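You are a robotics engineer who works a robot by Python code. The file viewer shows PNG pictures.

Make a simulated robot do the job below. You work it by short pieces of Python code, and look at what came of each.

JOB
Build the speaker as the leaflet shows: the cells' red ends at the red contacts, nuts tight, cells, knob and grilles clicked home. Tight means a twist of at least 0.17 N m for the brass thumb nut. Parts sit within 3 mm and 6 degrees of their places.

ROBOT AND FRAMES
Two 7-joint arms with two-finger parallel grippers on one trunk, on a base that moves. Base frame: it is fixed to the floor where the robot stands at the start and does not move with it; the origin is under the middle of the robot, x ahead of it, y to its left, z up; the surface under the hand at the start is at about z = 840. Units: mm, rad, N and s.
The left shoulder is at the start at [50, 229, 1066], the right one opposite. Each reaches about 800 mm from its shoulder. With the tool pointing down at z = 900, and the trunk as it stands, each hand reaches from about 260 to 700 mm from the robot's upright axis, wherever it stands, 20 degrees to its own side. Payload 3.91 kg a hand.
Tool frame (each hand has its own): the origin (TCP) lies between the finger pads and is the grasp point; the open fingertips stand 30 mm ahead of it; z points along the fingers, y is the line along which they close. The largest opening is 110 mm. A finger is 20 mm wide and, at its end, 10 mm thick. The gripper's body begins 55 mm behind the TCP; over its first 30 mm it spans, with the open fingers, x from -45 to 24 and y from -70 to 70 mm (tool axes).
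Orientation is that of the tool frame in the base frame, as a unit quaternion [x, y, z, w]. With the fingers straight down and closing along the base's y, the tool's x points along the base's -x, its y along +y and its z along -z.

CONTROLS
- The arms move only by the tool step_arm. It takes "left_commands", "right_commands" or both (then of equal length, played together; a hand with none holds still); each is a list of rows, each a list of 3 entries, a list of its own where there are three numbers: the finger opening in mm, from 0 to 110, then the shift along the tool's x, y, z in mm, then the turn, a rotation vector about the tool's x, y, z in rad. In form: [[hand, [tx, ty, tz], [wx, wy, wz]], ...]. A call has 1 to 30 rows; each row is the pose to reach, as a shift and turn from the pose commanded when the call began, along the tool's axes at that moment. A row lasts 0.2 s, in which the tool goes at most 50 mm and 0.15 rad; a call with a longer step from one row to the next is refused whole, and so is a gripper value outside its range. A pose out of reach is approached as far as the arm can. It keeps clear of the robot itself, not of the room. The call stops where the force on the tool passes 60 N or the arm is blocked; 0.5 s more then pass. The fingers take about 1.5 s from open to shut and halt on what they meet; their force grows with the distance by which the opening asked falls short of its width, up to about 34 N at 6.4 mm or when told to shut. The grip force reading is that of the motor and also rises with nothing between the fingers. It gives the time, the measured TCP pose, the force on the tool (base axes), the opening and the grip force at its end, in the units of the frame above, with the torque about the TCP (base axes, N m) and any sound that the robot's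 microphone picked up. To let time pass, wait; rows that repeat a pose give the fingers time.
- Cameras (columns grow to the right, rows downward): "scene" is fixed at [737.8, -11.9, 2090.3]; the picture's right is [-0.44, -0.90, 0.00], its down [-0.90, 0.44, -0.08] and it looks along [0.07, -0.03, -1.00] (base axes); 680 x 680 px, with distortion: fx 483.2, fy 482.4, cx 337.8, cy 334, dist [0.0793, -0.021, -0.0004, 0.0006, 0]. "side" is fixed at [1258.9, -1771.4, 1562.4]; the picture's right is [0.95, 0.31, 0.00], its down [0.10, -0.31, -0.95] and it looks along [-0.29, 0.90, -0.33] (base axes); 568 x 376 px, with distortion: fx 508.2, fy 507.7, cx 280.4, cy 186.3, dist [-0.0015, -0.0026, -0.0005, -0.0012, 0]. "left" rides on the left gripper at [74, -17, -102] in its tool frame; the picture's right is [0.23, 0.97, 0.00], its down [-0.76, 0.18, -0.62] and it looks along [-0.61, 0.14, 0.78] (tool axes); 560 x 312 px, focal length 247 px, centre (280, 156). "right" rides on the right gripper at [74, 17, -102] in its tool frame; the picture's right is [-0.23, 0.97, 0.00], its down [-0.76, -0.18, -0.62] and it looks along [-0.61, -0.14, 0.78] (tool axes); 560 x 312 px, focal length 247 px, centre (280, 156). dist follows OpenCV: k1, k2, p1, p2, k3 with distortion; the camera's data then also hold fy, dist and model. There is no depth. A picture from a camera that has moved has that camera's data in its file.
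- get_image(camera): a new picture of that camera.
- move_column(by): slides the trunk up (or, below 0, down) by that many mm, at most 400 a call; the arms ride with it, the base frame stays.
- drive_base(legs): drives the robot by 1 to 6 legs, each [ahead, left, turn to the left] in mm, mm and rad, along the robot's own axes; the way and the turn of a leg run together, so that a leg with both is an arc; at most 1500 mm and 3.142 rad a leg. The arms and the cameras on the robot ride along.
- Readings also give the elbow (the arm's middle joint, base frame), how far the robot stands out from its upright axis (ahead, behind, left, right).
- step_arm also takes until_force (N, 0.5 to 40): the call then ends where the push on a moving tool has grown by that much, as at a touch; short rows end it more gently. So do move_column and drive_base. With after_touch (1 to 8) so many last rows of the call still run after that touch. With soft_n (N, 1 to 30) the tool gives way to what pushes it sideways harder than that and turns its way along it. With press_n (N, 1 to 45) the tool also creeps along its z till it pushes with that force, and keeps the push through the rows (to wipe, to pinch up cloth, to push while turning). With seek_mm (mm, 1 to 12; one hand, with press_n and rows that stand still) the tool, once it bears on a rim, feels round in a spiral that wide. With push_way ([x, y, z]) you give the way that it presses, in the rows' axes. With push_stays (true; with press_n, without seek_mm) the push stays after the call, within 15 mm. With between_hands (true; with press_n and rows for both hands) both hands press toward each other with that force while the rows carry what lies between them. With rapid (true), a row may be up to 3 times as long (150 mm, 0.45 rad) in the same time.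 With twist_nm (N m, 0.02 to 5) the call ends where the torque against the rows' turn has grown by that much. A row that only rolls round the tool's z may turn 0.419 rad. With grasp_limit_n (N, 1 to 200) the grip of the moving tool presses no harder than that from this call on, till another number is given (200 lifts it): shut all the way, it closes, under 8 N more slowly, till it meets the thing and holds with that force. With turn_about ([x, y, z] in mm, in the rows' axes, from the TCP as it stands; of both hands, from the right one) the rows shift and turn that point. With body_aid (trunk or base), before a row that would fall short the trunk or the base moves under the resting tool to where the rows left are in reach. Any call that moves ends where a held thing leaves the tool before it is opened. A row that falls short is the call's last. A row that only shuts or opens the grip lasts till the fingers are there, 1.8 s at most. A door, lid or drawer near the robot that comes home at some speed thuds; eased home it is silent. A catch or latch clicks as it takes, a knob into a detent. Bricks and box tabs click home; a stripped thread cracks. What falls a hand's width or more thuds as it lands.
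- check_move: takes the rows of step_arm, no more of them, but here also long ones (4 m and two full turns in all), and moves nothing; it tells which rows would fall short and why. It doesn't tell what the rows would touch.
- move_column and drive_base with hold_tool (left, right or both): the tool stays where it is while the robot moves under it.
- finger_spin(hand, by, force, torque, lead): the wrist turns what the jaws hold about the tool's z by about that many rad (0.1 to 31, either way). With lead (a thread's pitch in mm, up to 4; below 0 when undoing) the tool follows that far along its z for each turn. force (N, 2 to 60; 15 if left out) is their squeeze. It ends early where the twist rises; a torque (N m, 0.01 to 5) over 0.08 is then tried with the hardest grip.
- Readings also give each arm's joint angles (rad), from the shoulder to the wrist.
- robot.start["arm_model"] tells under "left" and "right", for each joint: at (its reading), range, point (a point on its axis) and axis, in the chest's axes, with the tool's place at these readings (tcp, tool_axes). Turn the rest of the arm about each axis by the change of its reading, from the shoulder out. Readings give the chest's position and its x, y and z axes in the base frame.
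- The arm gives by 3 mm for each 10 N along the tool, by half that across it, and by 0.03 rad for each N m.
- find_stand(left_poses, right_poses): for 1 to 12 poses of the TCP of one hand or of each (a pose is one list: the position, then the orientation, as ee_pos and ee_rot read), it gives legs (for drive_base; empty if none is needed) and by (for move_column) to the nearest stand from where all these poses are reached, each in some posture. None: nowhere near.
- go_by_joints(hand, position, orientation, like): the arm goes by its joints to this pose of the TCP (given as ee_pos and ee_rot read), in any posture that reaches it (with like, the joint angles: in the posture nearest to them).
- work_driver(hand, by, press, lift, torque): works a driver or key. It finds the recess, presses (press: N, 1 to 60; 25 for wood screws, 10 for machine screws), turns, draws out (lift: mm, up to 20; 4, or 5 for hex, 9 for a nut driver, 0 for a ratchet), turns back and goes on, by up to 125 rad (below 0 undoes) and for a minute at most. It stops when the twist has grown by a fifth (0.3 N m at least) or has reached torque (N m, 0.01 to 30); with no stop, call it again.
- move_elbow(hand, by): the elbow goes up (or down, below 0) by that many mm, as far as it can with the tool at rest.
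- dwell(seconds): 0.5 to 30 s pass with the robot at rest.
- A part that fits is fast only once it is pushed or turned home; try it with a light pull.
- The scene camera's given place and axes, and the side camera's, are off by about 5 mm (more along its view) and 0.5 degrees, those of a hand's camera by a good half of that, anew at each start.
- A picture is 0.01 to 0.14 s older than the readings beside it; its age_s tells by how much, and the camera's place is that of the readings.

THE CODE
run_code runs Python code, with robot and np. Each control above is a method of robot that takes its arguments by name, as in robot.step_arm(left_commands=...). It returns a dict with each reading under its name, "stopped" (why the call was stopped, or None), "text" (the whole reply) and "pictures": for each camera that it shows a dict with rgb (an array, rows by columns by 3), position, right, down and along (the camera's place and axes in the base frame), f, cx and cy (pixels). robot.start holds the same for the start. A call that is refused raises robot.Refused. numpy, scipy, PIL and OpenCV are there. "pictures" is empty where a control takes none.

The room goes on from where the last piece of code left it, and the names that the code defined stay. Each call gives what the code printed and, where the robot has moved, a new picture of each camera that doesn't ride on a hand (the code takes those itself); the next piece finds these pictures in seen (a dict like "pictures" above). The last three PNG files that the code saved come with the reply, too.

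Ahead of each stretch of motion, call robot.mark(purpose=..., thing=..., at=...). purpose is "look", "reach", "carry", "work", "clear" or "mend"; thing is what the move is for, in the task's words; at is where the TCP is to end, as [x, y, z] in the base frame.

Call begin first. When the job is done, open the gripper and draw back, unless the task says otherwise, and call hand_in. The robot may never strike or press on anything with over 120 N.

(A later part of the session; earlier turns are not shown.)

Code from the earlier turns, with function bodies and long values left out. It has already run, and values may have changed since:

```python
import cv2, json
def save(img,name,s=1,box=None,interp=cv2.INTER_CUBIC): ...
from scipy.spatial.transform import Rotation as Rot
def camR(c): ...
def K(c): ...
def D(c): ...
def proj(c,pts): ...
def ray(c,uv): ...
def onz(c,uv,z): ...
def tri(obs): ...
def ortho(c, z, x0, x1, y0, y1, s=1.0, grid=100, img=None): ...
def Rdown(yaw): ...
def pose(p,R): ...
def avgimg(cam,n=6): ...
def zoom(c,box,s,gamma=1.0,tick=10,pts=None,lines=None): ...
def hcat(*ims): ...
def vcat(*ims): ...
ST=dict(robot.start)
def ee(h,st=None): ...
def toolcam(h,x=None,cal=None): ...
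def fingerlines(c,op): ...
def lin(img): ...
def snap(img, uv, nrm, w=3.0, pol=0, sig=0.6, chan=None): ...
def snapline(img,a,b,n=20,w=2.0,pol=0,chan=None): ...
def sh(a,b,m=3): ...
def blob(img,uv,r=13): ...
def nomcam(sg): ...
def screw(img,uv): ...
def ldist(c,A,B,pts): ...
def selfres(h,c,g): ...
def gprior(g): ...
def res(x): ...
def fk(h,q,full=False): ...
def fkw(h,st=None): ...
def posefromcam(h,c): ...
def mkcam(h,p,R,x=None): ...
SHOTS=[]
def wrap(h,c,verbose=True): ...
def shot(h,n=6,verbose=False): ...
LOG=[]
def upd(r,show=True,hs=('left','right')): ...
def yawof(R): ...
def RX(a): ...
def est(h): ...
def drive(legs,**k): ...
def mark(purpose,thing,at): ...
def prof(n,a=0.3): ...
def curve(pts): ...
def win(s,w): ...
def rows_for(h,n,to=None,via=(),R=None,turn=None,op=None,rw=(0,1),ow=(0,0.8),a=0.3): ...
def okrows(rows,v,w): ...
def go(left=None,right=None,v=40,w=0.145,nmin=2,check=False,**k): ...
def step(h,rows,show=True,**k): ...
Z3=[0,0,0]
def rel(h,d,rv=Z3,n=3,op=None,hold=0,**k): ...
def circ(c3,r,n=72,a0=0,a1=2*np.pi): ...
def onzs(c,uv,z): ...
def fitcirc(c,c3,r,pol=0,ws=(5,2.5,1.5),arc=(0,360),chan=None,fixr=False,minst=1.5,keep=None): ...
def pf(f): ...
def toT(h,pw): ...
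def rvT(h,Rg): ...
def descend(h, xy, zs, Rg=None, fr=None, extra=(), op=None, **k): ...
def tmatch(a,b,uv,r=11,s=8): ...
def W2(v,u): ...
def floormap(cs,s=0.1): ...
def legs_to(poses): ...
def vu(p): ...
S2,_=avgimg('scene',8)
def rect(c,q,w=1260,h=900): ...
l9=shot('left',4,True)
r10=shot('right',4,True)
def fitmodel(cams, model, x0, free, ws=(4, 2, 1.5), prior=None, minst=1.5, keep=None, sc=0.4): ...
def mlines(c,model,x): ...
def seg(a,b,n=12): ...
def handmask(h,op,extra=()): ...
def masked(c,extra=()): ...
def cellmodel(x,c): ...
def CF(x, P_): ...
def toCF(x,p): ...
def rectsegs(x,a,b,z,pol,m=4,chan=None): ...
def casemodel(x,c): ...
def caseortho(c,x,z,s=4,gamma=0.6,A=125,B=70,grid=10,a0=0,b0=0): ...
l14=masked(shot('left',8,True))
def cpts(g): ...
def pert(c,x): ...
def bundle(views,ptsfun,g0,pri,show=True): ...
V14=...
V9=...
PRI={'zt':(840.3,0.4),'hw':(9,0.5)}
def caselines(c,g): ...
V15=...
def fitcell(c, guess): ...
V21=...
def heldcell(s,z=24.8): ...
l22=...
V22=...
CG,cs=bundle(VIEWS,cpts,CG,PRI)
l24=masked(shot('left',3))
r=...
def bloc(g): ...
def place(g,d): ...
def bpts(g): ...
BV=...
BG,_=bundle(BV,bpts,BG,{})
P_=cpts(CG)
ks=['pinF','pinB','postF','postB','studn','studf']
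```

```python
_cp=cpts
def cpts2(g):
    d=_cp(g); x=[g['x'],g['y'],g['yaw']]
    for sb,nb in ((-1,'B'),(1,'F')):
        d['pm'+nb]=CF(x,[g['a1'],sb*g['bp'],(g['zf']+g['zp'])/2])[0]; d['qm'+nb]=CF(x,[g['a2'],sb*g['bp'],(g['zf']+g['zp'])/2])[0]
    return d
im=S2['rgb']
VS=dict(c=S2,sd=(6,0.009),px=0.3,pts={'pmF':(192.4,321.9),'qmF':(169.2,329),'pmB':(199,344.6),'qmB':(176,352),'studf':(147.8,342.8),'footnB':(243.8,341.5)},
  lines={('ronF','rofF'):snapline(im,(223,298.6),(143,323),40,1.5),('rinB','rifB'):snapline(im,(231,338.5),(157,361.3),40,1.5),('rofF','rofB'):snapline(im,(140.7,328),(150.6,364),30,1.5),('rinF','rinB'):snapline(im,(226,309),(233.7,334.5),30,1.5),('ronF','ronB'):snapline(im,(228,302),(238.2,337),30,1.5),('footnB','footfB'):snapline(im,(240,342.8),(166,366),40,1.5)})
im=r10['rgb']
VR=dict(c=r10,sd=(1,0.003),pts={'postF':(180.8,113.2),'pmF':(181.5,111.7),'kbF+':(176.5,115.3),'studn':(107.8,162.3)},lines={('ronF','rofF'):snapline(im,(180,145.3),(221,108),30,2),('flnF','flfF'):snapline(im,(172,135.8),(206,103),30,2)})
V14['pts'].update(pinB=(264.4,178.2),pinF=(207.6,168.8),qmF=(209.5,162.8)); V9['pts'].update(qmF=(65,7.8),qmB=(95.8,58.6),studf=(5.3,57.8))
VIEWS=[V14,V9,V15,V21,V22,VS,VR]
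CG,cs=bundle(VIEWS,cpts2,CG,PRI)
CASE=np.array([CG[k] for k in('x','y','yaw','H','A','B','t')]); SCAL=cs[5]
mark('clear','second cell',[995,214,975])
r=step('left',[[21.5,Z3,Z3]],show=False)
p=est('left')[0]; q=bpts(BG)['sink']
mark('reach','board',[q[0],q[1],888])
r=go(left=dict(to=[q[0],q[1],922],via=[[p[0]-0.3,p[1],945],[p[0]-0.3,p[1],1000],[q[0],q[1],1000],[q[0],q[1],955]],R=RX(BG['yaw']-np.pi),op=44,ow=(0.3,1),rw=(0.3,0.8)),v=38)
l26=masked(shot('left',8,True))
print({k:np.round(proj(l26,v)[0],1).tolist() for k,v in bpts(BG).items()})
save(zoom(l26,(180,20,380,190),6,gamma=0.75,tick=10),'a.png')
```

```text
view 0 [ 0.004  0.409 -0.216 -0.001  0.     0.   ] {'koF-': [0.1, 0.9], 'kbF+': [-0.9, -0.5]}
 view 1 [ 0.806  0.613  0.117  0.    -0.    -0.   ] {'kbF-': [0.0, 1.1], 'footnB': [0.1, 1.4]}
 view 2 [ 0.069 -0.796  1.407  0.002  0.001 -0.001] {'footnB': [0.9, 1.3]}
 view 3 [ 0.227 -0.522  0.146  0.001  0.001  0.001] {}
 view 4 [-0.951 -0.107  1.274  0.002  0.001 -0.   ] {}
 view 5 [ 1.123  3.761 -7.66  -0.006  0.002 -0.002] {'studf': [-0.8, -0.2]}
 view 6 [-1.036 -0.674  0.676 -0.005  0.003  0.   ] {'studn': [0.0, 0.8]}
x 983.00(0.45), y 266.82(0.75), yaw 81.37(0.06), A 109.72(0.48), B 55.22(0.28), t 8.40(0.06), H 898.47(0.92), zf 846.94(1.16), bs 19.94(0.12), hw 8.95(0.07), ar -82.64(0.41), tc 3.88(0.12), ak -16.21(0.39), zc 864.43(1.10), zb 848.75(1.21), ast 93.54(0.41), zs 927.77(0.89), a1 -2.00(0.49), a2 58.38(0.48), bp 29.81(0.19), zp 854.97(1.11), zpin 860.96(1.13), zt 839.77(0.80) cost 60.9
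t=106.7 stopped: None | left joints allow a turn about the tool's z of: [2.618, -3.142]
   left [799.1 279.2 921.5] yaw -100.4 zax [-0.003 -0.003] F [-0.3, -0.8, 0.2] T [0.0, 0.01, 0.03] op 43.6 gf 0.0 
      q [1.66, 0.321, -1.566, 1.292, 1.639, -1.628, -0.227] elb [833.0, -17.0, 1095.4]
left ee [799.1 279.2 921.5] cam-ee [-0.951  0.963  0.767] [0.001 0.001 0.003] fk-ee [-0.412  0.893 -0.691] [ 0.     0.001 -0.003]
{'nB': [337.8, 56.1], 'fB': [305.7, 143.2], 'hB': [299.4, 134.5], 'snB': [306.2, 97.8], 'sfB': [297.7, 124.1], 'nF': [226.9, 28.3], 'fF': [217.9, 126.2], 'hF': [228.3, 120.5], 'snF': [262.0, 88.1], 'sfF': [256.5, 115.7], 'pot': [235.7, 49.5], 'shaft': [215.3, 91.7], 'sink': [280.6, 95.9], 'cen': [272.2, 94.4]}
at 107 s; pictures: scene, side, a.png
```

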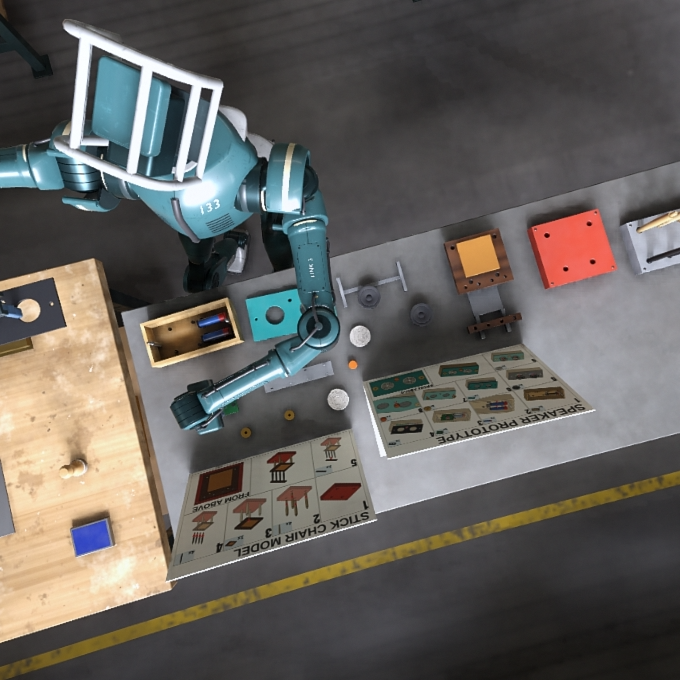

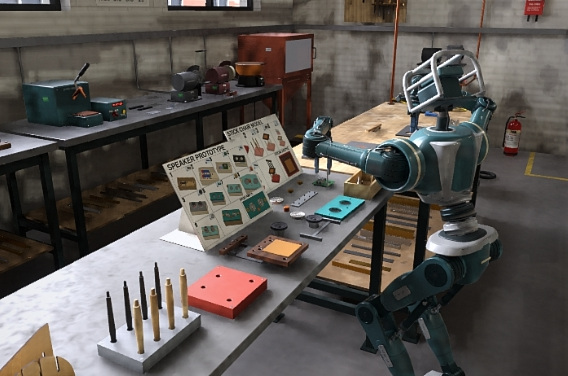

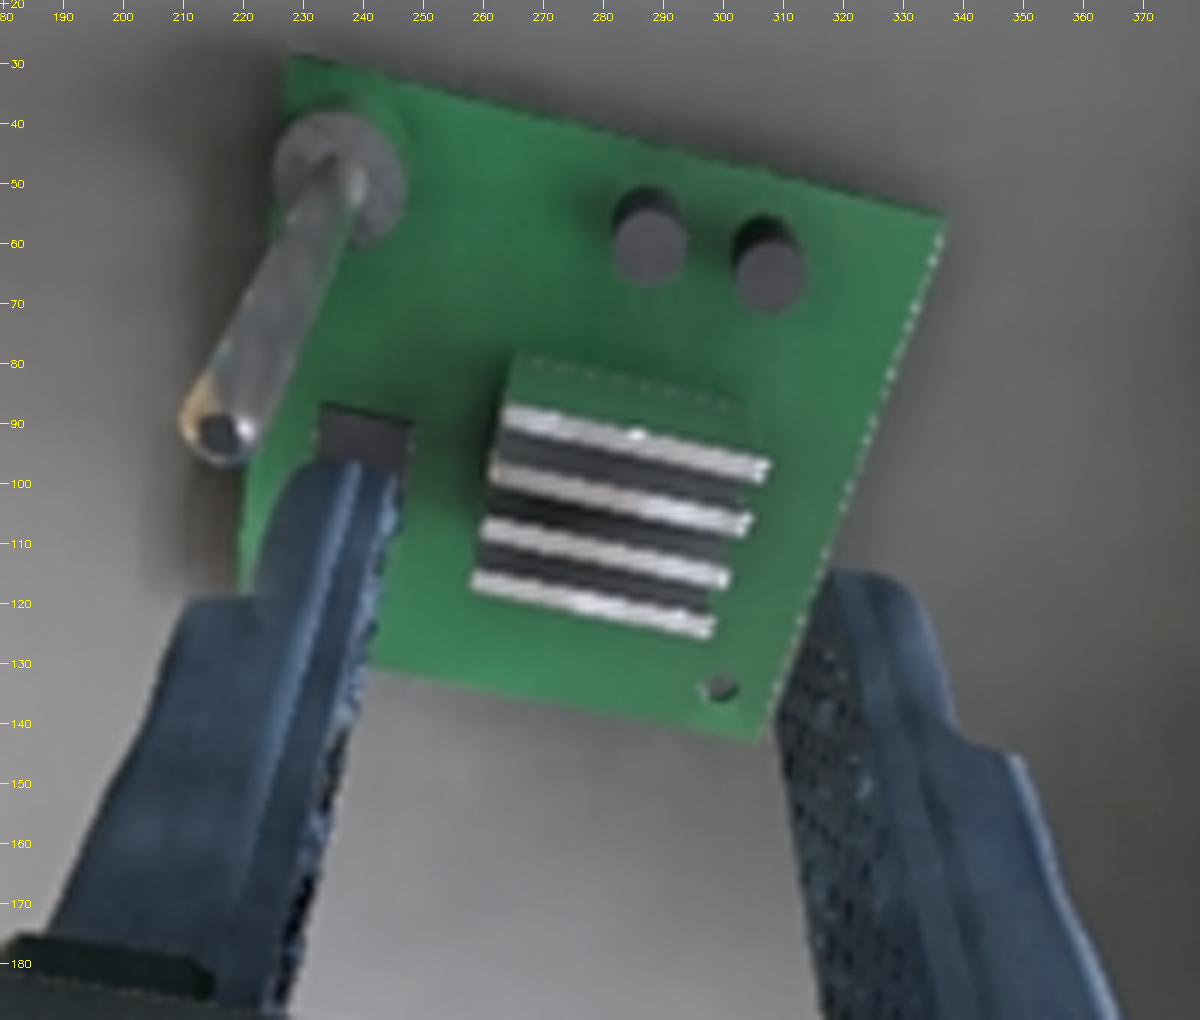

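```python
im=l26['rgb']; GR=(-0.5,1,-0.5)
for v,c_ in zip(BV,(cs[0],cs[4],cs[6],cs[1])): v['c']=c_; v['sd']=(0.4,0.001)
BV.append(dict(c=l26,pts={'nB':(337.4,56.3),'nF':(227.4,28.6),'fB':(306,143.2),'hB':(299.3,134.4),'snF':(263,88.4),'snB':(307.5,97.8),'sfF':(258,116),'sfB':(298.2,124),'pot':(236.2,49.6),'shaft':(216,91.8)},
   lines={('nF','nB'):snapline(im,(232,29.8),(333,55),40,2,chan=GR),('fF','fB'):snapline(im,(243,131),(303,142.6),30,2,chan=GR),('nB','fB'):snapline(im,(336,60),(309,135),30,2,chan=GR)}))
BG,cb=bundle(BV,bpts,BG,{})
q=bpts(BG)['sink']+l26['p']-cb[-1]['p']; print(q)
r=descend('left',q,[915,906,896,890.5,q[2]+34.5],RX(BG['yaw']-np.pi),until_force=4)
l27=masked(shot('left',4))
def blines(c,g):
    P_=bpts(g); return [proj(c,[P_[k] for k in ks]) for ks in (['nB','nF','fF','fB','nB'],['snB','snF','sfF','sfB','snB'],['pot','shaft'])]
save(zoom(l27,(160,20,400,220),5,gamma=0.75,tick=10,lines=blines(l27,BG)),'a.png')
```

```text
view 0 [-0.144 -0.065 -0.081  0.    -0.     0.   ] {}
 view 1 [-0.153 -0.096  0.169 -0.     0.     0.   ] {}
 view 2 [ 0.428  0.039 -0.189  0.    -0.001  0.   ] {}
 view 3 [-0.038  0.068  0.104  0.     0.    -0.   ] {'sfB': [1.1, 2.2]}
 view 4 [ 0.074  0.162 -0.019 -0.    -0.    -0.   ] {}
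x 803.71(0.44), y 280.11(0.40), z 852.73(0.54), yaw 79.47(0.13), A 37.35(0.16), B 37.34(0.16), ah 29.84(0.24), bh 29.58(0.22), sa 0.00(0.20), sb -6.97(0.26), sA 10.63(0.12), sB 15.19(0.15), sz 17.41(0.32), pa -28.58(0.22), pb 29.36(0.23), pz 9.39(0.35), tz 73.15(0.42) cost 21.3
[796.786 281.22  852.752]
t=108.7 stopped: None | left joints allow a turn about the tool's z of: [2.618, -3.142]
   left [794.8 282.5 887.1] yaw -100.5 zax [0.001 0.008] F [-0.7, -0.2, -0.7] T [0.01, -0.01, 0.0] op 43.6 gf 0.0 
      q [1.599, 0.321, -1.58, 1.285, 1.599, -1.573, -0.234] elb [829.2, -16.6, 1077.6]
at 109 s; pictures: scene, side, a.png
```

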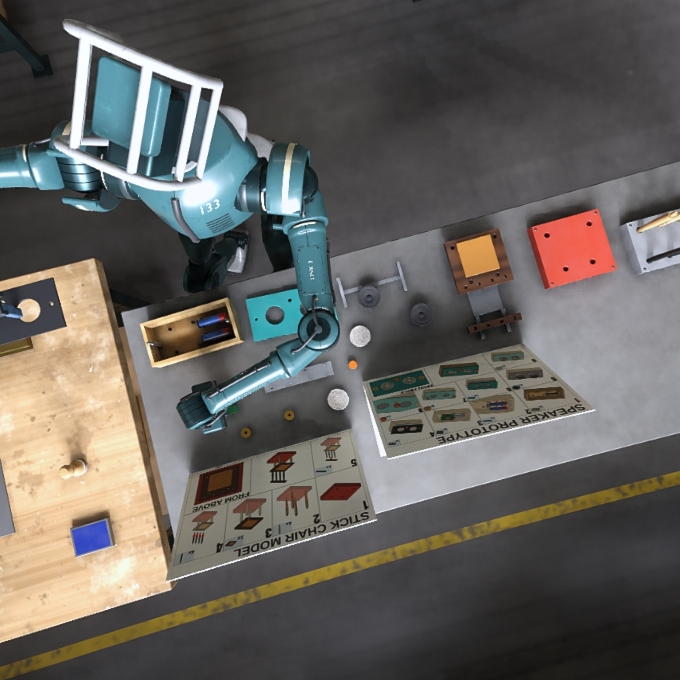

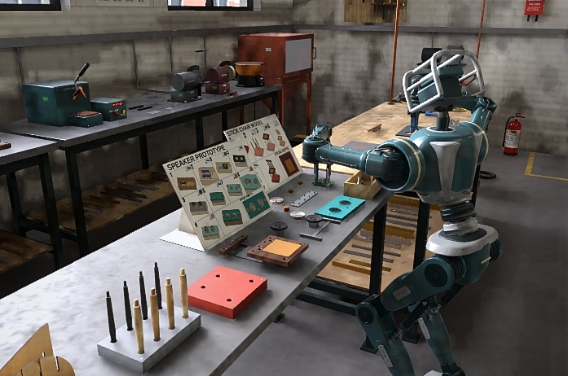

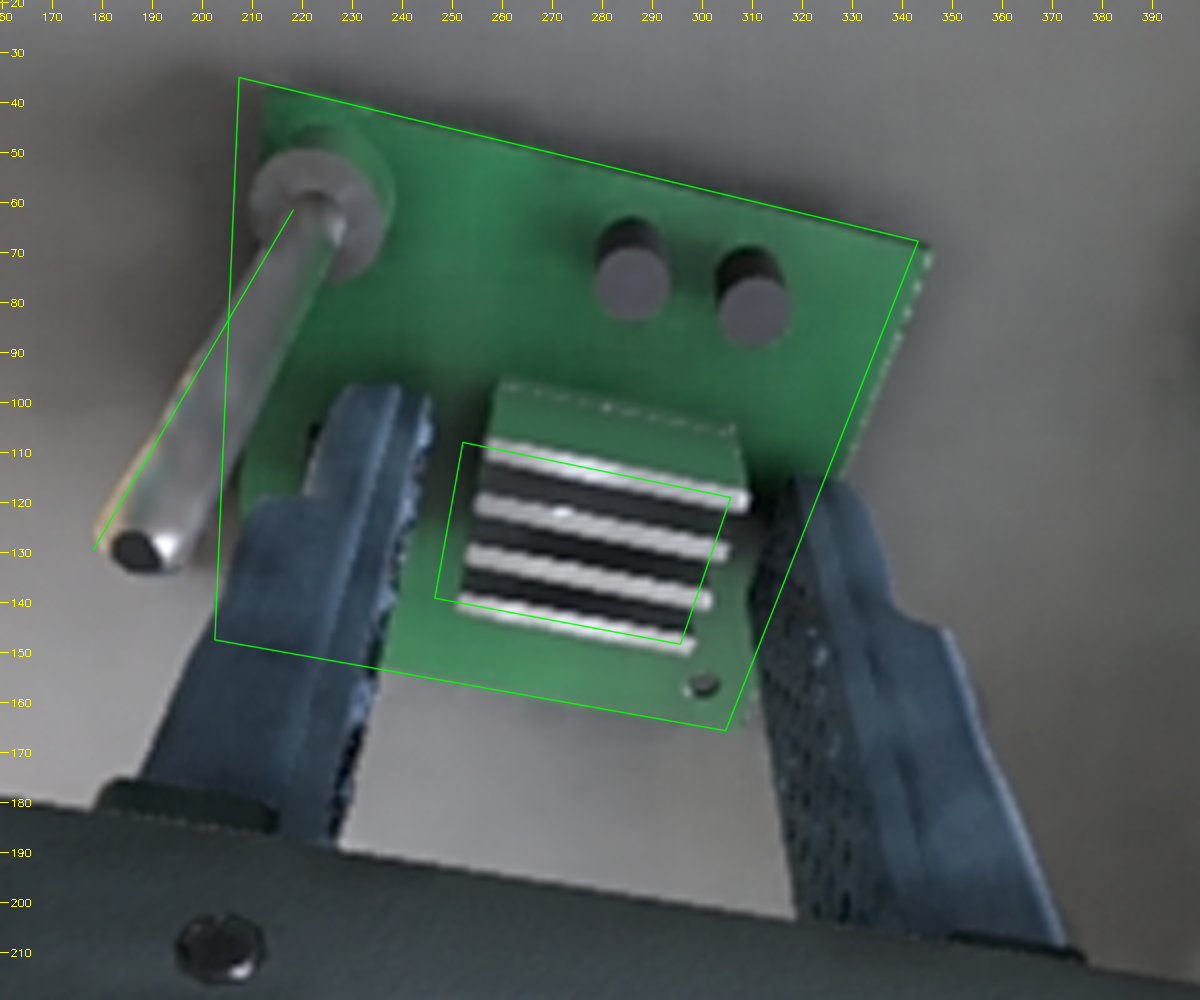

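```python
FUSED={}
def est(h):
    if h in FUSED and FUSED[h][0]==len(LOG): return FUSED[h][1].copy(),FUSED[h][2]
    p,R=ee(h); p3,R3=fkw(h); return (p+p3)/2,Rot.concatenate([R,R3]).mean()
def wrap(h,c,verbose=True):
    p1,R1_=ee(h); p2,R2=posefromcam(h,c); p3,R3=fkw(h)
    p=(p1+p2+p3)/3; R=Rot.concatenate([R1_,R2,R3]).mean(); FUSED[h]=(len(LOG),p,R)
    if verbose: print(h,'fused',p,'yaw %.2f'%np.degrees(yawof(R)),R.as_matrix()[:2,2])
    o=mkcam(h,p,R); o.update(rgb=c['rgb'],h=h,p=p,R=R,st=dict(ST),alt=(p1,R1_,p2,R2,p3,R3)); SHOTS.append(o); return o
r=step('left',[[18,Z3,Z3]],grasp_limit_n=25)
l28=masked(shot('left',3))
if 27<r['left_opening']<31.5:
    tgt=CF(CASE,[28.3,-7,950])[0]
    mark('carry','board',[tgt[0],tgt[1],892])
    r=step('left',[[18,(0,0,-z),Z3] for z in (3,8,13)],until_force=6)
    if r['stopped'] is None:
        p=est('left')[0]
        r=go(left=dict(to=tgt,via=[[p[0],p[1],975],[tgt[0]-25,tgt[1]+3,975]],R=RX(CASE[2]-np.pi),rw=(0.1,0.9)),v=36)
        l29=masked(shot('left',8,True))
        save(zoom(l29,(130,0,450,230),4,gamma=0.7,tick=10,lines=caselines(l29,CG)),'a.png')
```

```text
t=109.9 stopped: None | left joints allow a turn about the tool's z of: [2.618, -3.142]
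   left [795.5 282.4 887. ] yaw -100.4 zax [0.001 0.007] F [0.3, 0.0, 0.6] T [0.0, 0.01, -0.02] op 29.5 gf 19.9 
      q [1.599, 0.321, -1.58, 1.285, 1.599, -1.573, -0.234] elb [829.2, -16.6, 1077.6]
t=110.9 stopped: None | left joints allow a turn about the tool's z of: [2.618, -3.142]
   left [795.3 282.2 899.4] yaw -100.5 zax [0.002 0.006] F [0.3, 0.9, -1.0] T [-0.02, 0.02, -0.02] op 29.5 gf 20.4 
      q [1.616, 0.319, -1.566, 1.281, 1.609, -1.597, -0.236] elb [828.2, -17.5, 1080.9]
t=113.1 stopped: None | left joints allow a turn about the tool's z of: [3.316, -3.142]
   left [981.3 296.1 949.5] yaw -98.5 zax [ 0.001 -0.005] F [-0.7, 0.1, -0.3] T [0.0, 0.0, -0.02] op 29.5 gf 19.5 
      q [1.728, 0.162, -1.51, 1.676, 1.738, -1.644, 0.36] elb [854.2, 26.8, 1116.5]
left fused [980.812 295.995 950.264] yaw -98.44 [ 0.    -0.005]
at 113 s; pictures: scene, side, a.png
```

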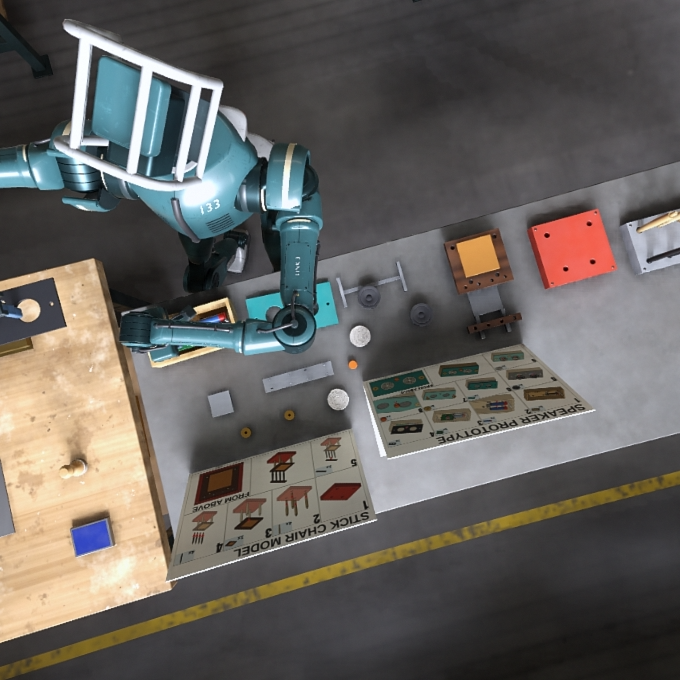

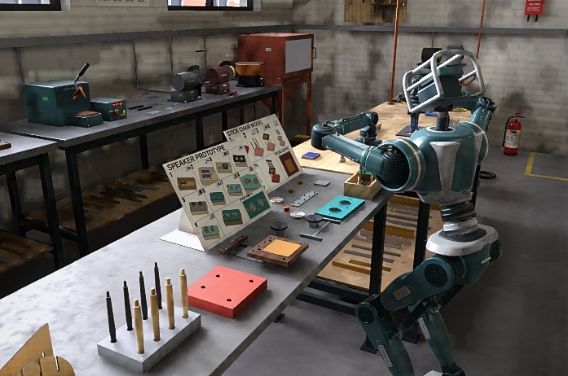

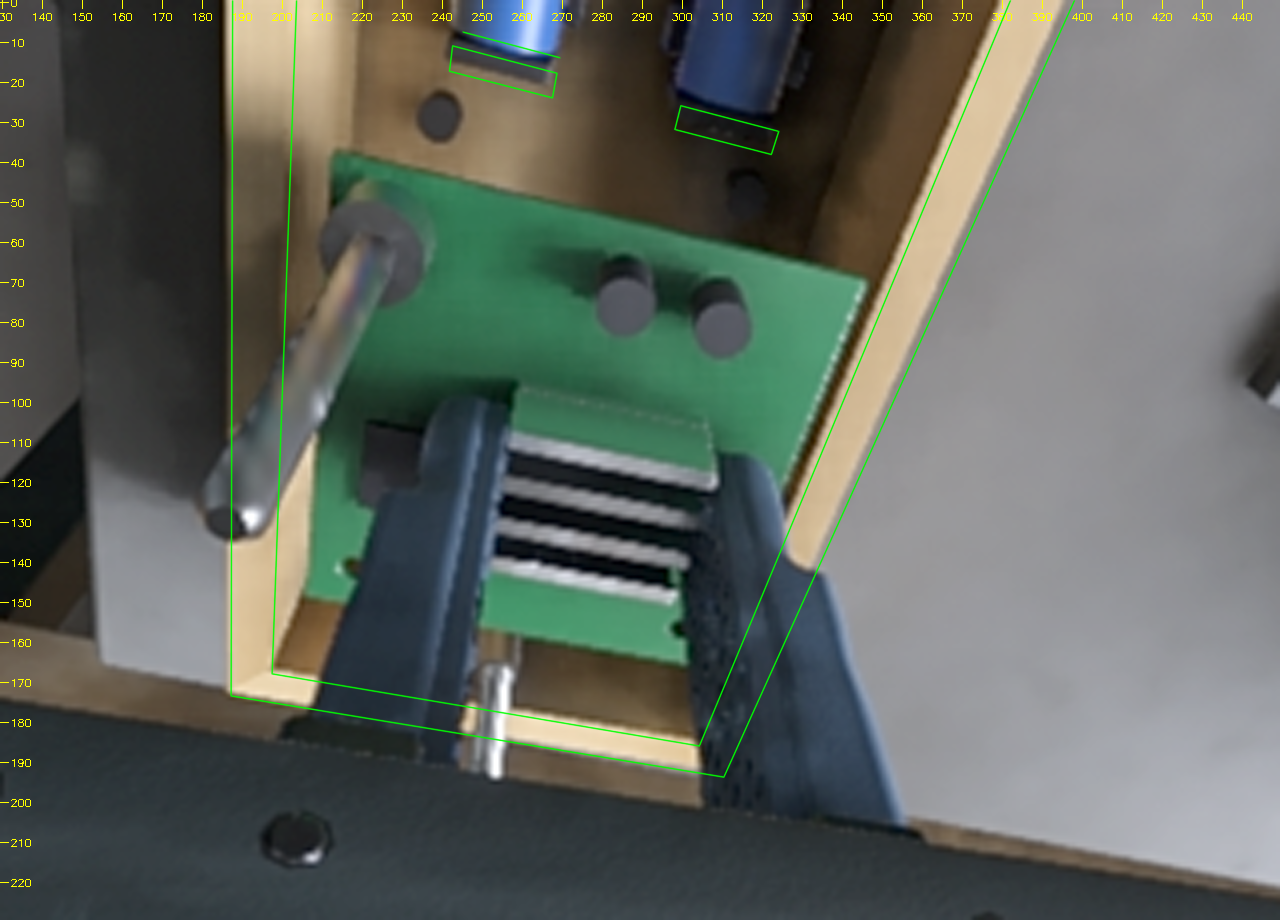

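```python
im=l29['rgb']
def dblob(c,uv,r=8,ch=0):
    u,v=map(lambda x:int(round(x)),uv); p=cv2.resize(c['rgb'][v-r:v+r+1,u-r:u+r+1],None,fx=8,fy=8,interpolation=cv2.INTER_CUBIC)[...,ch].astype(np.float32)
    bg=np.median(np.r_[p[0],p[-1],p[:,0],p[:,-1]]); m=(p<(bg+np.median(p[r*8-8:r*8+16,r*8-8:r*8+16]))/2).astype(np.uint8)
    n,lab=cv2.connectedComponents(m); ys,xs_=np.nonzero(lab==lab[r*8+4,r*8+4])
    return (u-r+(xs_.mean()+.5)/8-.5,v-r+(ys.mean()+.5)/8-.5)
V29=dict(c=l29,sd=(0.7,0.002),pts={'pmF':dblob(l29,(239.5,28.5)),'pmB':dblob(l29,(316,48))},
  lines={('ronF','rofF'):snapline(im,(185.7,4),(186,110),40,2),('ronB','rofB'):snapline(im,(394,4),(335,137),40,2),('rinB','rifB'):snapline(im,(377.5,4),(328,122),30,2),
         ('rifB','rifF'):snapline(im,(260,177.5),(301,185),20,2),('rofB','rofF'):snapline(im,(258,184.5),(301,192),20,2),('rofF','rofB'):snapline(im,(188,173),(205,176),12,2),('rofF','ronF'):snapline(im,(186,140),(186.3,170),15,2)})
print(V29['pts'])
VIEWS.append(V29)
CG,cs=bundle(VIEWS,cpts2,CG,PRI); CASE=np.array([CG[k] for k in('x','y','yaw','H','A','B','t')])
def heldboard(s):
    im=s['rgb']; g0=dict(BG); p=s['p']+s['R'].apply([0,-7,35]); g0.update(x=p[0],y=p[1],z=p[2],yaw=yawof(s['R'])+np.pi,rx=0,ry=0)
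    pri={k:(BG[k],0.15) for k in BG if k not in('x','y','z','yaw')}; pri.update(rx=(0,0.012),ry=(0,0.012),z=(p[2],0.8))
    v=dict(c=s,sd=(0.01,1e-5),pts={'pot':(222.6,62.5),'shaft':(186,129.6)},lines={('nF','nB'):snapline(im,(216,38.2),(342,68.6),50,2,chan=GR),('nB','fB'):snapline(im,(344,74),(327,116),30,2,chan=GR),('fF','fB'):snapline(im,(252,157),(299,165),30,2,chan=GR),('fF','nF'):snapline(im,(206,146),(208.6,112),30,2,chan=GR)})
    g,_=bundle([v],bpts,g0,pri); return {k:s['R'].inv().apply(q-s['p']) for k,q in bpts(g).items()}
HB=heldboard(l29); print({k:np.round(v,2).tolist() for k,v in HB.items() if k in('hF','hB','cen','shaft','pot')})
def align(c,s,pairs):
    # planar shift and yaw that bring held points (tool frame) onto targets; c: refined pose, s: the shot as read
    yaw=yawof(c['R']); A=np.array([RX(yaw).apply(t)[:2] for t,_ in pairs]); B=np.array([w[:2] for _,w in pairs])
    dy=0
    if len(pairs)>1:
        a=A-A.mean(0); b=B-B.mean(0); dy=np.arctan2((a[:,0]*b[:,1]-a[:,1]*b[:,0]).sum(),(a*b).sum())
    A=np.array([RX(yaw+dy).apply(t)[:2] for t,_ in pairs]); xy=B.mean(0)-A.mean(0)
    print('align: shift',xy-c['p'][:2],'dyaw %.2f'%np.degrees(dy),'resid',np.round(A+xy-B,2).tolist())
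    return xy+(s['p']-c['p'])[:2], s['R']*c['R'].inv()*RX(yaw+dy)
P_=cpts(CG)
xy,Rg=align(cs[-1],l29,[(HB['hF'],P_['pinF']),(HB['hB'],P_['pinB'])])
if np.linalg.norm(xy-l29['p'][:2])<3:
    r=descend('left',xy,[944,932,918,906,901.5,899.5],Rg,until_force=3)
    l30=masked(shot('left',8,True))
    print({k:np.round(proj(l30,v)[0],1).tolist() for k,v in cpts(CG).items() if k[:3] in('rof','rif') or k[0]=='k'})
    save(zoom(l30,(130,0,450,230),4,gamma=0.7,tick=10,lines=caselines(l30,CG)),'a.png')
```

```text
{'pmF': (np.float64(238.8946097145542), np.float64(28.229244978268532)), 'pmB': (np.float64(318.7558075221239), np.float64(46.270897460561756))}
 view 0 [ 0.215  0.292 -0.433 -0.001 -0.     0.   ] {'koF-': [0.1, 0.9], 'kbF+': [-0.9, -0.5]}
 view 1 [ 1.043  0.492  0.039  0.    -0.    -0.   ] {'kbF-': [0.0, 1.1], 'footnB': [0.1, 1.4]}
 view 2 [ 0.284 -0.903  1.211  0.002  0.001 -0.001] {'footnB': [1.0, 1.3]}
 view 3 [ 0.408 -0.621 -0.072  0.001  0.001  0.001] {}
 view 4 [-0.769 -0.204  1.08   0.002  0.001 -0.   ] {}
 view 5 [ 1.037  3.732 -8.048 -0.006  0.002 -0.002] {'studf': [-0.8, -0.2]}
 view 6 [-0.95  -0.832  0.56  -0.005  0.003  0.001] {'studn': [0.1, 0.8]}
 view 7 [-0.666  0.31   0.587  0.     0.    -0.001] {'pmF': [0.8, -0.4], 'pmB': [-3.0, 0.7]}
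x 983.20(0.44), y 266.69(0.65), yaw 81.38(0.05), A 109.71(0.45), B 55.17(0.27), t 8.40(0.06), H 898.35(0.89), zf 846.91(1.13), bs 19.93(0.12), hw 8.95(0.07), ar -82.64(0.39), tc 3.88(0.12), ak -16.26(0.38), zc 864.33(1.07), zb 848.67(1.17), ast 93.55(0.39), zs 927.66(0.86), a1 -2.14(0.40), a2 58.35(0.46), bp 29.91(0.20), zp 855.00(1.04), zpin 860.80(1.10), zt 839.74(0.84) cost 75.4
 view 0 [ 0. -0. -0.  0. -0.  0.] {}
x 987.43(0.09), y 294.35(0.22), z 915.53(0.40), yaw 81.52(0.13), A 37.36(0.12), B 37.24(0.13), ah 29.84(0.15), bh 29.58(0.15), sa 0.00(0.15), sb -6.97(0.15), sA 10.63(0.15), sB 15.19(0.15), sz 17.41(0.15), pa -28.63(0.15), pb 29.43(0.16), pz 9.38(0.15), tz 73.16(0.15), rx -0.28(0.15), ry 0.09(0.18) cost 2.5
{'hB': [-29.37, 22.81, 34.7], 'hF': [-29.33, -36.36, 34.82], 'pot': [29.14, -36.18, 25.4], 'shaft': [29.1, -36.31, -38.38], 'cen': [0.5, -6.75, 34.74]}
align: shift [0.726 0.067] dyaw -0.08 resid [[-0.32, 0.05], [0.32, -0.05]]
t=115.8 stopped: None | left joints allow a turn about the tool's z of: [3.316, -2.618]
   left [981.9 296.3 900.5] yaw -98.9 zax [-0.003  0.004] F [0.8, 0.9, -0.4] T [0.0, -0.03, -0.06] op 29.5 gf 19.9 
      q [1.653, 0.169, -1.587, 1.71, 1.648, -1.555, 0.368] elb [849.8, 26.9, 1091.5]
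left fused [981.272 296.293 900.628] yaw -98.85 [-0.002  0.004]
{'rofB': [317.9, 240.5], 'rifB': [310.6, 232.8], 'rofF': [167.8, 221.0], 'rifF': [179.8, 215.4], 'kiB-': [337.1, 51.2], 'koB-': [334.6, 58.3], 'kbB-': [332.3, 43.3], 'kiB+': [305.5, 43.5], 'koB+': [303.5, 50.9], 'kbB+': [303.3, 36.2], 'kiF-': [265.1, 33.6], 'koF-': [263.7, 41.4], 'kbF-': [266.3, 27.0], 'kiF+': [230.7, 25.2], 'koF+': [229.9, 33.3], 'kbF+': [235.0, 19.3]}
at 116 s; pictures: scene, side, a.png
```

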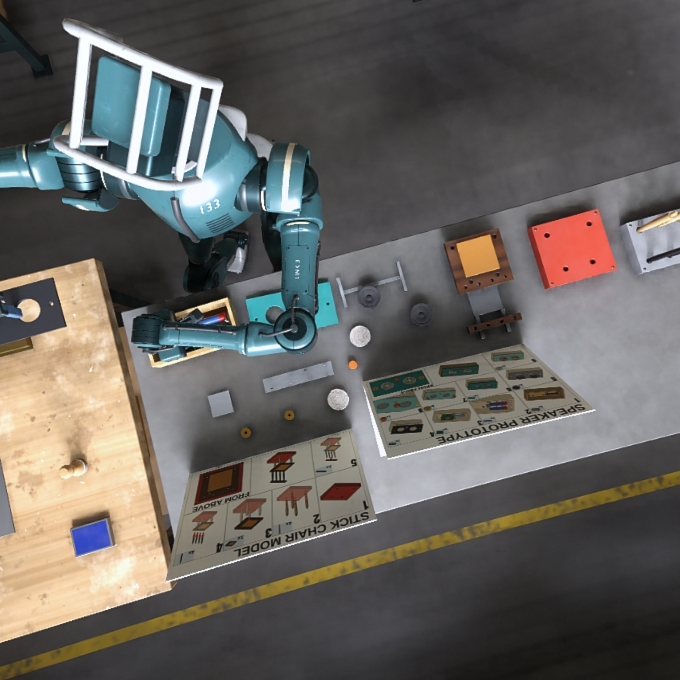

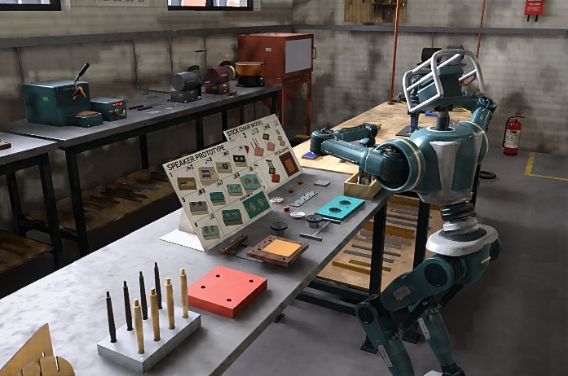

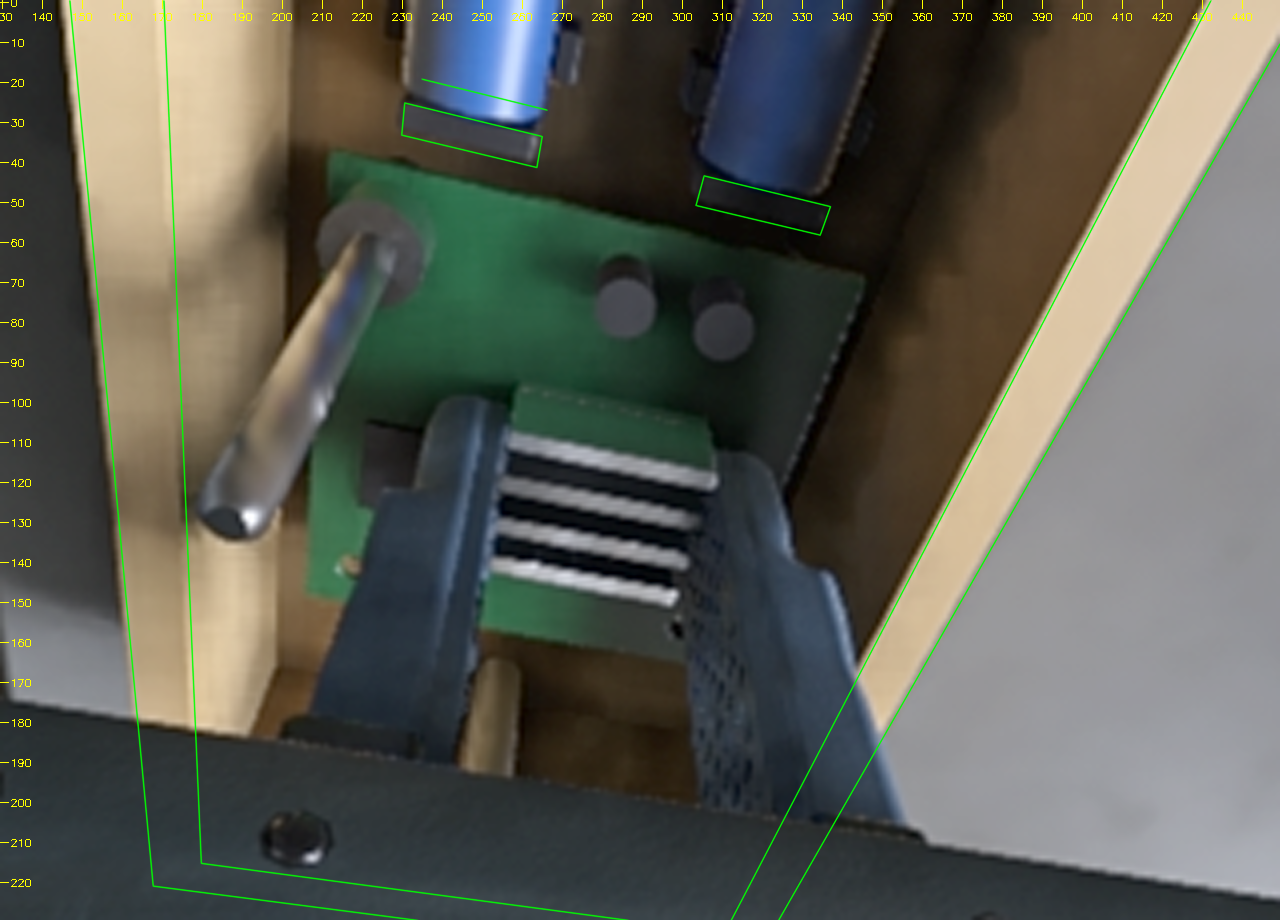

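```python
im=l30['rgb']; V29['pts']['pmB']=(316,47.8)
V30=dict(c=l30,sd=(0.6,0.002),pts={'koF-':(263.3,41.2),'kiF-':(264.8,33.5)},
  lines={('ronF','rofF'):snapline(im,(145.7,4),(162,172),40,2),('ronB','rofB'):snapline(im,(447,12),(353,177),40,2),('rinB','rifB'):snapline(im,(428,4),(346,160),30,2),('flnF','flfF'):snapline(im,(202,4),(201,70),30,2)})
VIEWS.append(V30)
CG,cs=bundle(VIEWS,cpts2,CG,PRI,show=False); CASE=np.array([CG[k] for k in('x','y','yaw','H','A','B','t')]); print(cs[-1]['p']-l30['p'])
HB=heldboard(l30); P_=cpts(CG)
xy,Rg=align(cs[-1],l30,[(HB['hF'],P_['pinF']),(HB['hB'],P_['pinB'])])
if np.linalg.norm(xy-l30['p'][:2])<2:
    r=descend('left',xy,[900.2,899,897.5,896,894.5,893,891.5,890,888.5,887],Rg,fr=[1],until_force=3)
    l31=masked(shot('left',6,True))
    save(zoom(l31,(170,10,370,190),6,gamma=0.7,tick=10),'a.png')
```

```text
[-0.354  0.06  -0.019]
Traceback (most recent call last):
  File "code51", line 7, in <module>
    HB=heldboard(l30); P_=cpts(CG)
  File "code50", line 17, in heldboard
    v=dict(c=s,sd=(0.01,1e-5),pts={'pot':(222.6,62.5),'shaft':(186,129.6)},lines={('nF','nB'):snapline(im,(216,38.2),(342,68.6),50,2,chan=GR),('nB','fB'):snapline(im,(344,74),(327,116),30,2,chan=GR),('fF','fB'):snapline(im,(252,157),(299,165),30,2,chan=GR),('fF','nF'):snapline(im,(206,146),(208.6,112),30,2,chan=GR)})
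                                                                                                                                                          ~~~~~~~~^^^^^^^^^^^^^^^^^^^^^^^^^^^^^^^^^^^^
  File "code6", line 21, in snapline
    vx,vy,x0,y0=cv2.fitLine(q.astype(np.float32),cv2.DIST_HUBER,0.2,0.01,0.01).ravel()
                ~~~~~~~~~~~^^^^^^^^^^^^^^^^^^^^^^^^^^^^^^^^^^^^^^^^^^^^^^^^^^^
cv2.error: OpenCV(4.12.0) /io/opencv/modules/imgproc/src/linefit.cpp:50: error: (-215:Assertion failed) count > 0 in function 'fitLine2D_wods'
at 116 s; pictures: none, as the robot has not moved
```

```python
print([tmatch(l29,l30,uv) for uv in [(280,125),(297,77),(222,60)]])
P_=cpts(CG)
xy,Rg=align(cs[-1],l30,[(HB['hF'],P_['pinF']),(HB['hB'],P_['pinB'])])
if np.linalg.norm(xy-l30['p'][:2])<2:
    r=descend('left',xy,[900.2,899,897.5,896,894.5,893,891.5,890,888.5,887],Rg,fr=[1],until_force=3)
    l31=masked(shot('left',6,True))
    save(zoom(l31,(170,10,370,190),6,gamma=0.7,tick=10),'a.png')
```

```text
[(array([0., 0.]), 0.9954602718353271), (array([-0.25, -1.  ]), 0.51618891954422), (array([-3.75,  4.25]), 0.8381965160369873)]
align: shift [0.147 0.122] dyaw 0.27 resid [[-0.36, 0.06], [0.36, -0.06]]
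t=117.8 stopped: stopped in row 8 (left hand): the force on the tool changed by as much as was asked; the commanded pose now lies on the row's line, as far along as the tool got | left joints allow a turn about the tool's z of: [3.316, -2.618] ; stopped in row 8 (left hand): the force on the tool changed by as much as was asked; the commanded pose now lies on the row's line, as far along as the tool got
   left [981.7 295.4 894.3] yaw -98.3 zax [0.005 0.001] F [0.2, -0.9, 0.3] T [0.02, 0.04, -0.01] op 29.5 gf 20.1 
      q [1.639, 0.173, -1.593, 1.71, 1.641, -1.548, 0.374] elb [847.3, 25.7, 1089.3]
left fused [981.857 295.272 894.279] yaw -98.34 [0.005 0.001]
at 118 s; pictures: scene, side, a.png
```

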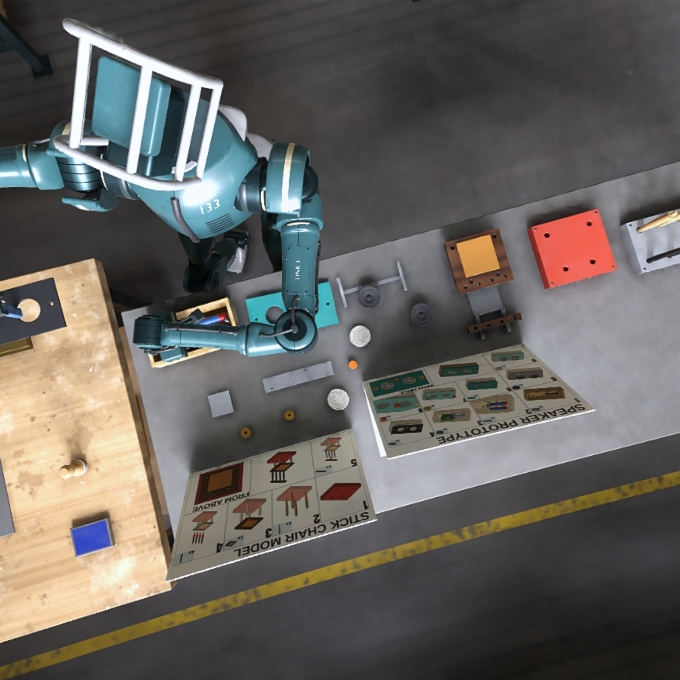

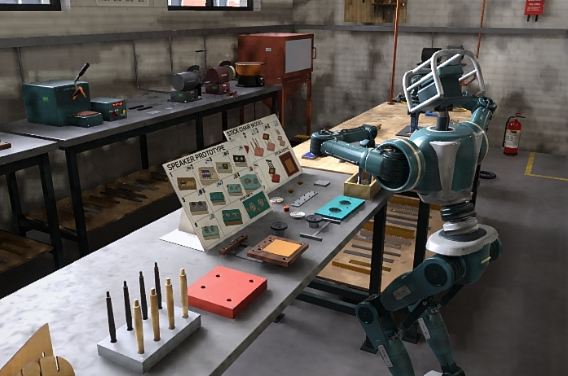

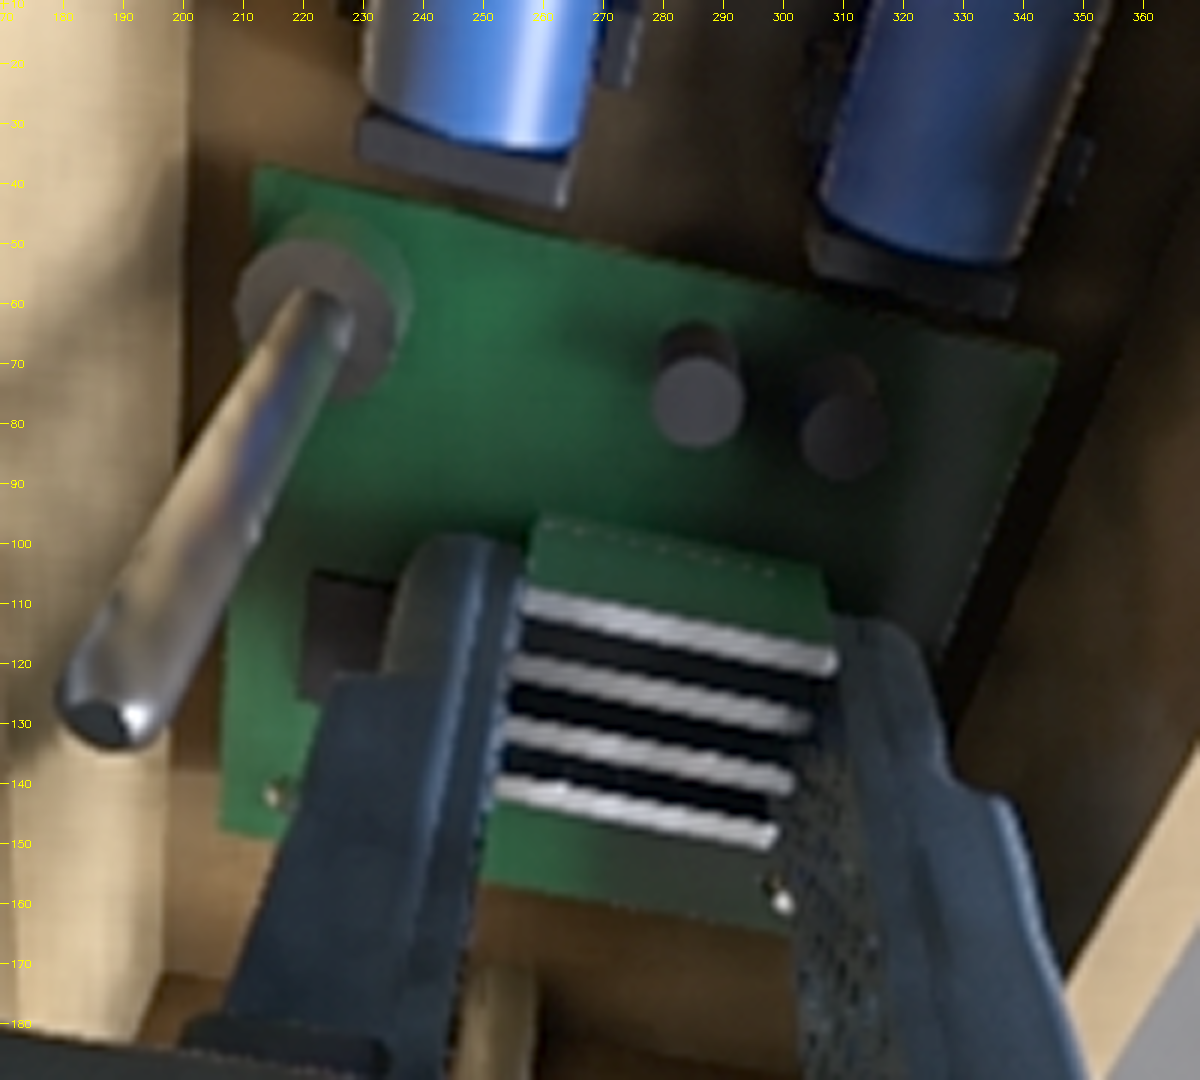

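```python
mark('work','board',[981.7,295.4,893])
r=step('left',[[18,(0,0,z),Z3] for z in (2,4,5,5,5)])
l32=masked(shot('left',6,True))
print([tmatch(l31,l32,uv) for uv in [(280,125),(246,36),(320,50),(286,77)]])
save(hcat(zoom(l31,(200,110,320,180),5,gamma=0.7,tick=10),zoom(l32,(200,110,320,180),5,gamma=0.7,tick=10)),'a.png')
```

```text
t=118.9 stopped: None | left joints allow a turn about the tool's z of: [3.316, -2.618]
   left [982.  295.4 894.2] yaw -98.6 zax [0.    0.002] F [-0.6, -2.6, 8.7] T [0.12, -0.06, -0.03] op 29.5 gf 20.1 
      q [1.639, 0.171, -1.593, 1.712, 1.635, -1.548, 0.375] elb [849.3, 27.8, 1088.8]
left fused [982.147 295.44  894.451] yaw -98.51 [-0.     0.002]
[(array([0., 0.]), 0.9927976131439209), (array([0.  , 0.25]), 0.9975564479827881), (array([-0.25,  0.25]), 0.9776747822761536), (array([0., 0.]), 0.9959492683410645)]
at 119 s; pictures: scene, side, a.png
```

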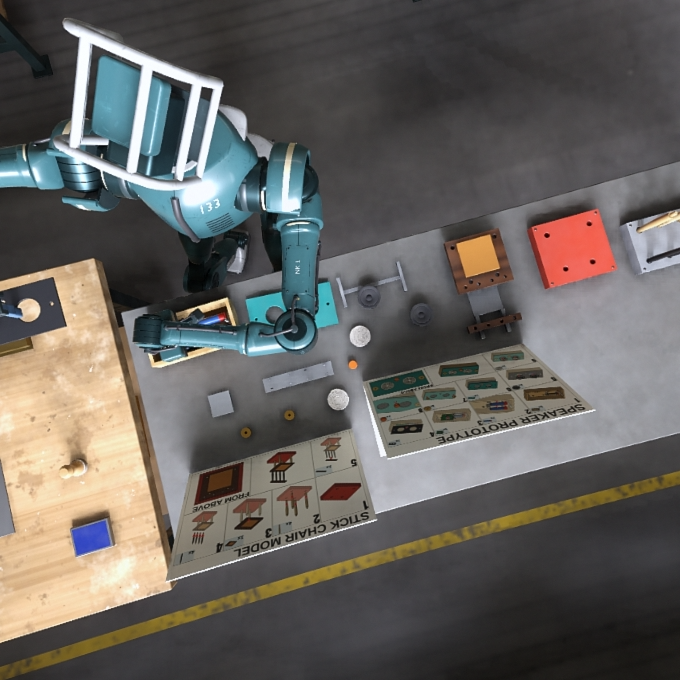

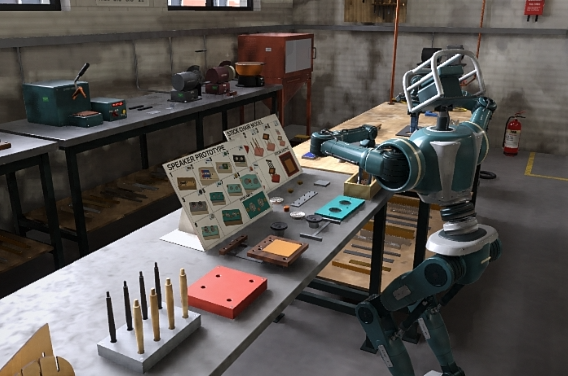

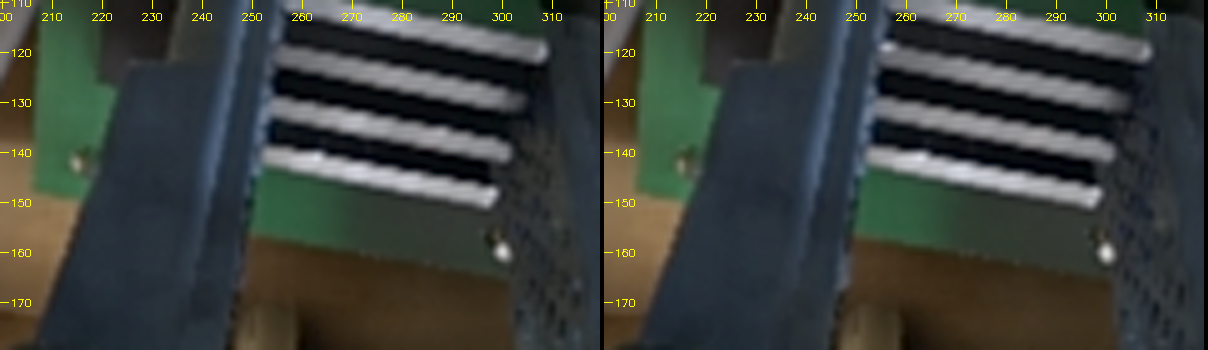

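```python
SCAL=cs[5]
D1p=onz(SCAL,(368.6,296.3),868); D2p=onz(SCAL,(421,314.3),868); print(D1p,D2p)
mark('clear','board',[982,295,980])
r=step('left',[[18,(0,0,-4.3),Z3],[37,(0,0,-4.3),Z3]],show=False)
p=est('left')[0]
mark('carry','baffle',[CASE[0],CASE[1],931])
r=go(left=dict(to=[D1p[0],D1p[1],935],via=[[p[0],p[1],950],[p[0],p[1],1005],[935,100,1000],[D1p[0],D1p[1],985]],R=RX(np.radians(-99)),op=76,ow=(0.25,1),rw=(0.3,0.8)),
     right=dict(to=[CASE[0],CASE[1],990],via=[[1080,480,1060],[CASE[0]+3,CASE[1]+10,1025]],R=RX(CASE[2]+np.pi/2)),v=42)
r11=masked(shot('right',8,True)); l33=masked(shot('left',6,True))
save(zoom(r11,(0,0,560,260),2.5,tick=20,gamma=0.8,lines=caselines(r11,CG)[:2]),'a.png')
save(zoom(l33,(0,0,560,312),2.5,tick=20,gamma=0.8),'b.png')
```

```text
[ 874.505 -169.603  868.   ] [ 775.292 -267.996  868.   ]
t=123.9 stopped: None | left joints allow a turn about the tool's z of: [2.269, -3.665] ; right joints allow a turn about the tool's z of: [2.618, -4.189]
   left [ 874.2 -169.9  937.2] yaw -99.0 zax [-0.001 -0.002] F [-1.0, -0.1, -0.6] T [0.01, 0.0, -0.02] op 75.8 gf 0.0 
      q [1.653, 1.92, -1.388, 2.368, 1.737, -1.773, -0.71] elb [1046.0, -407.1, 1061.4]
   right [983. 266. 989.] yaw 171.3 zax [-0.    -0.002] F [0.3, -0.9, -1.2] T [0.03, 0.02, -0.02] op 40.0 gf 29.7 
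      q [2.162, 0.297, -1.848, 1.833, -1.037, 1.361, 0.997] elb [1194.3, 475.6, 1230.1]
right fused [982.812 266.042 989.449] yaw 171.21 [ 0.    -0.002]
left fused [ 873.83  -169.549  936.897] yaw -98.93 [-0.001 -0.002]
at 124 s; pictures: scene, side, a.png, b.png
```

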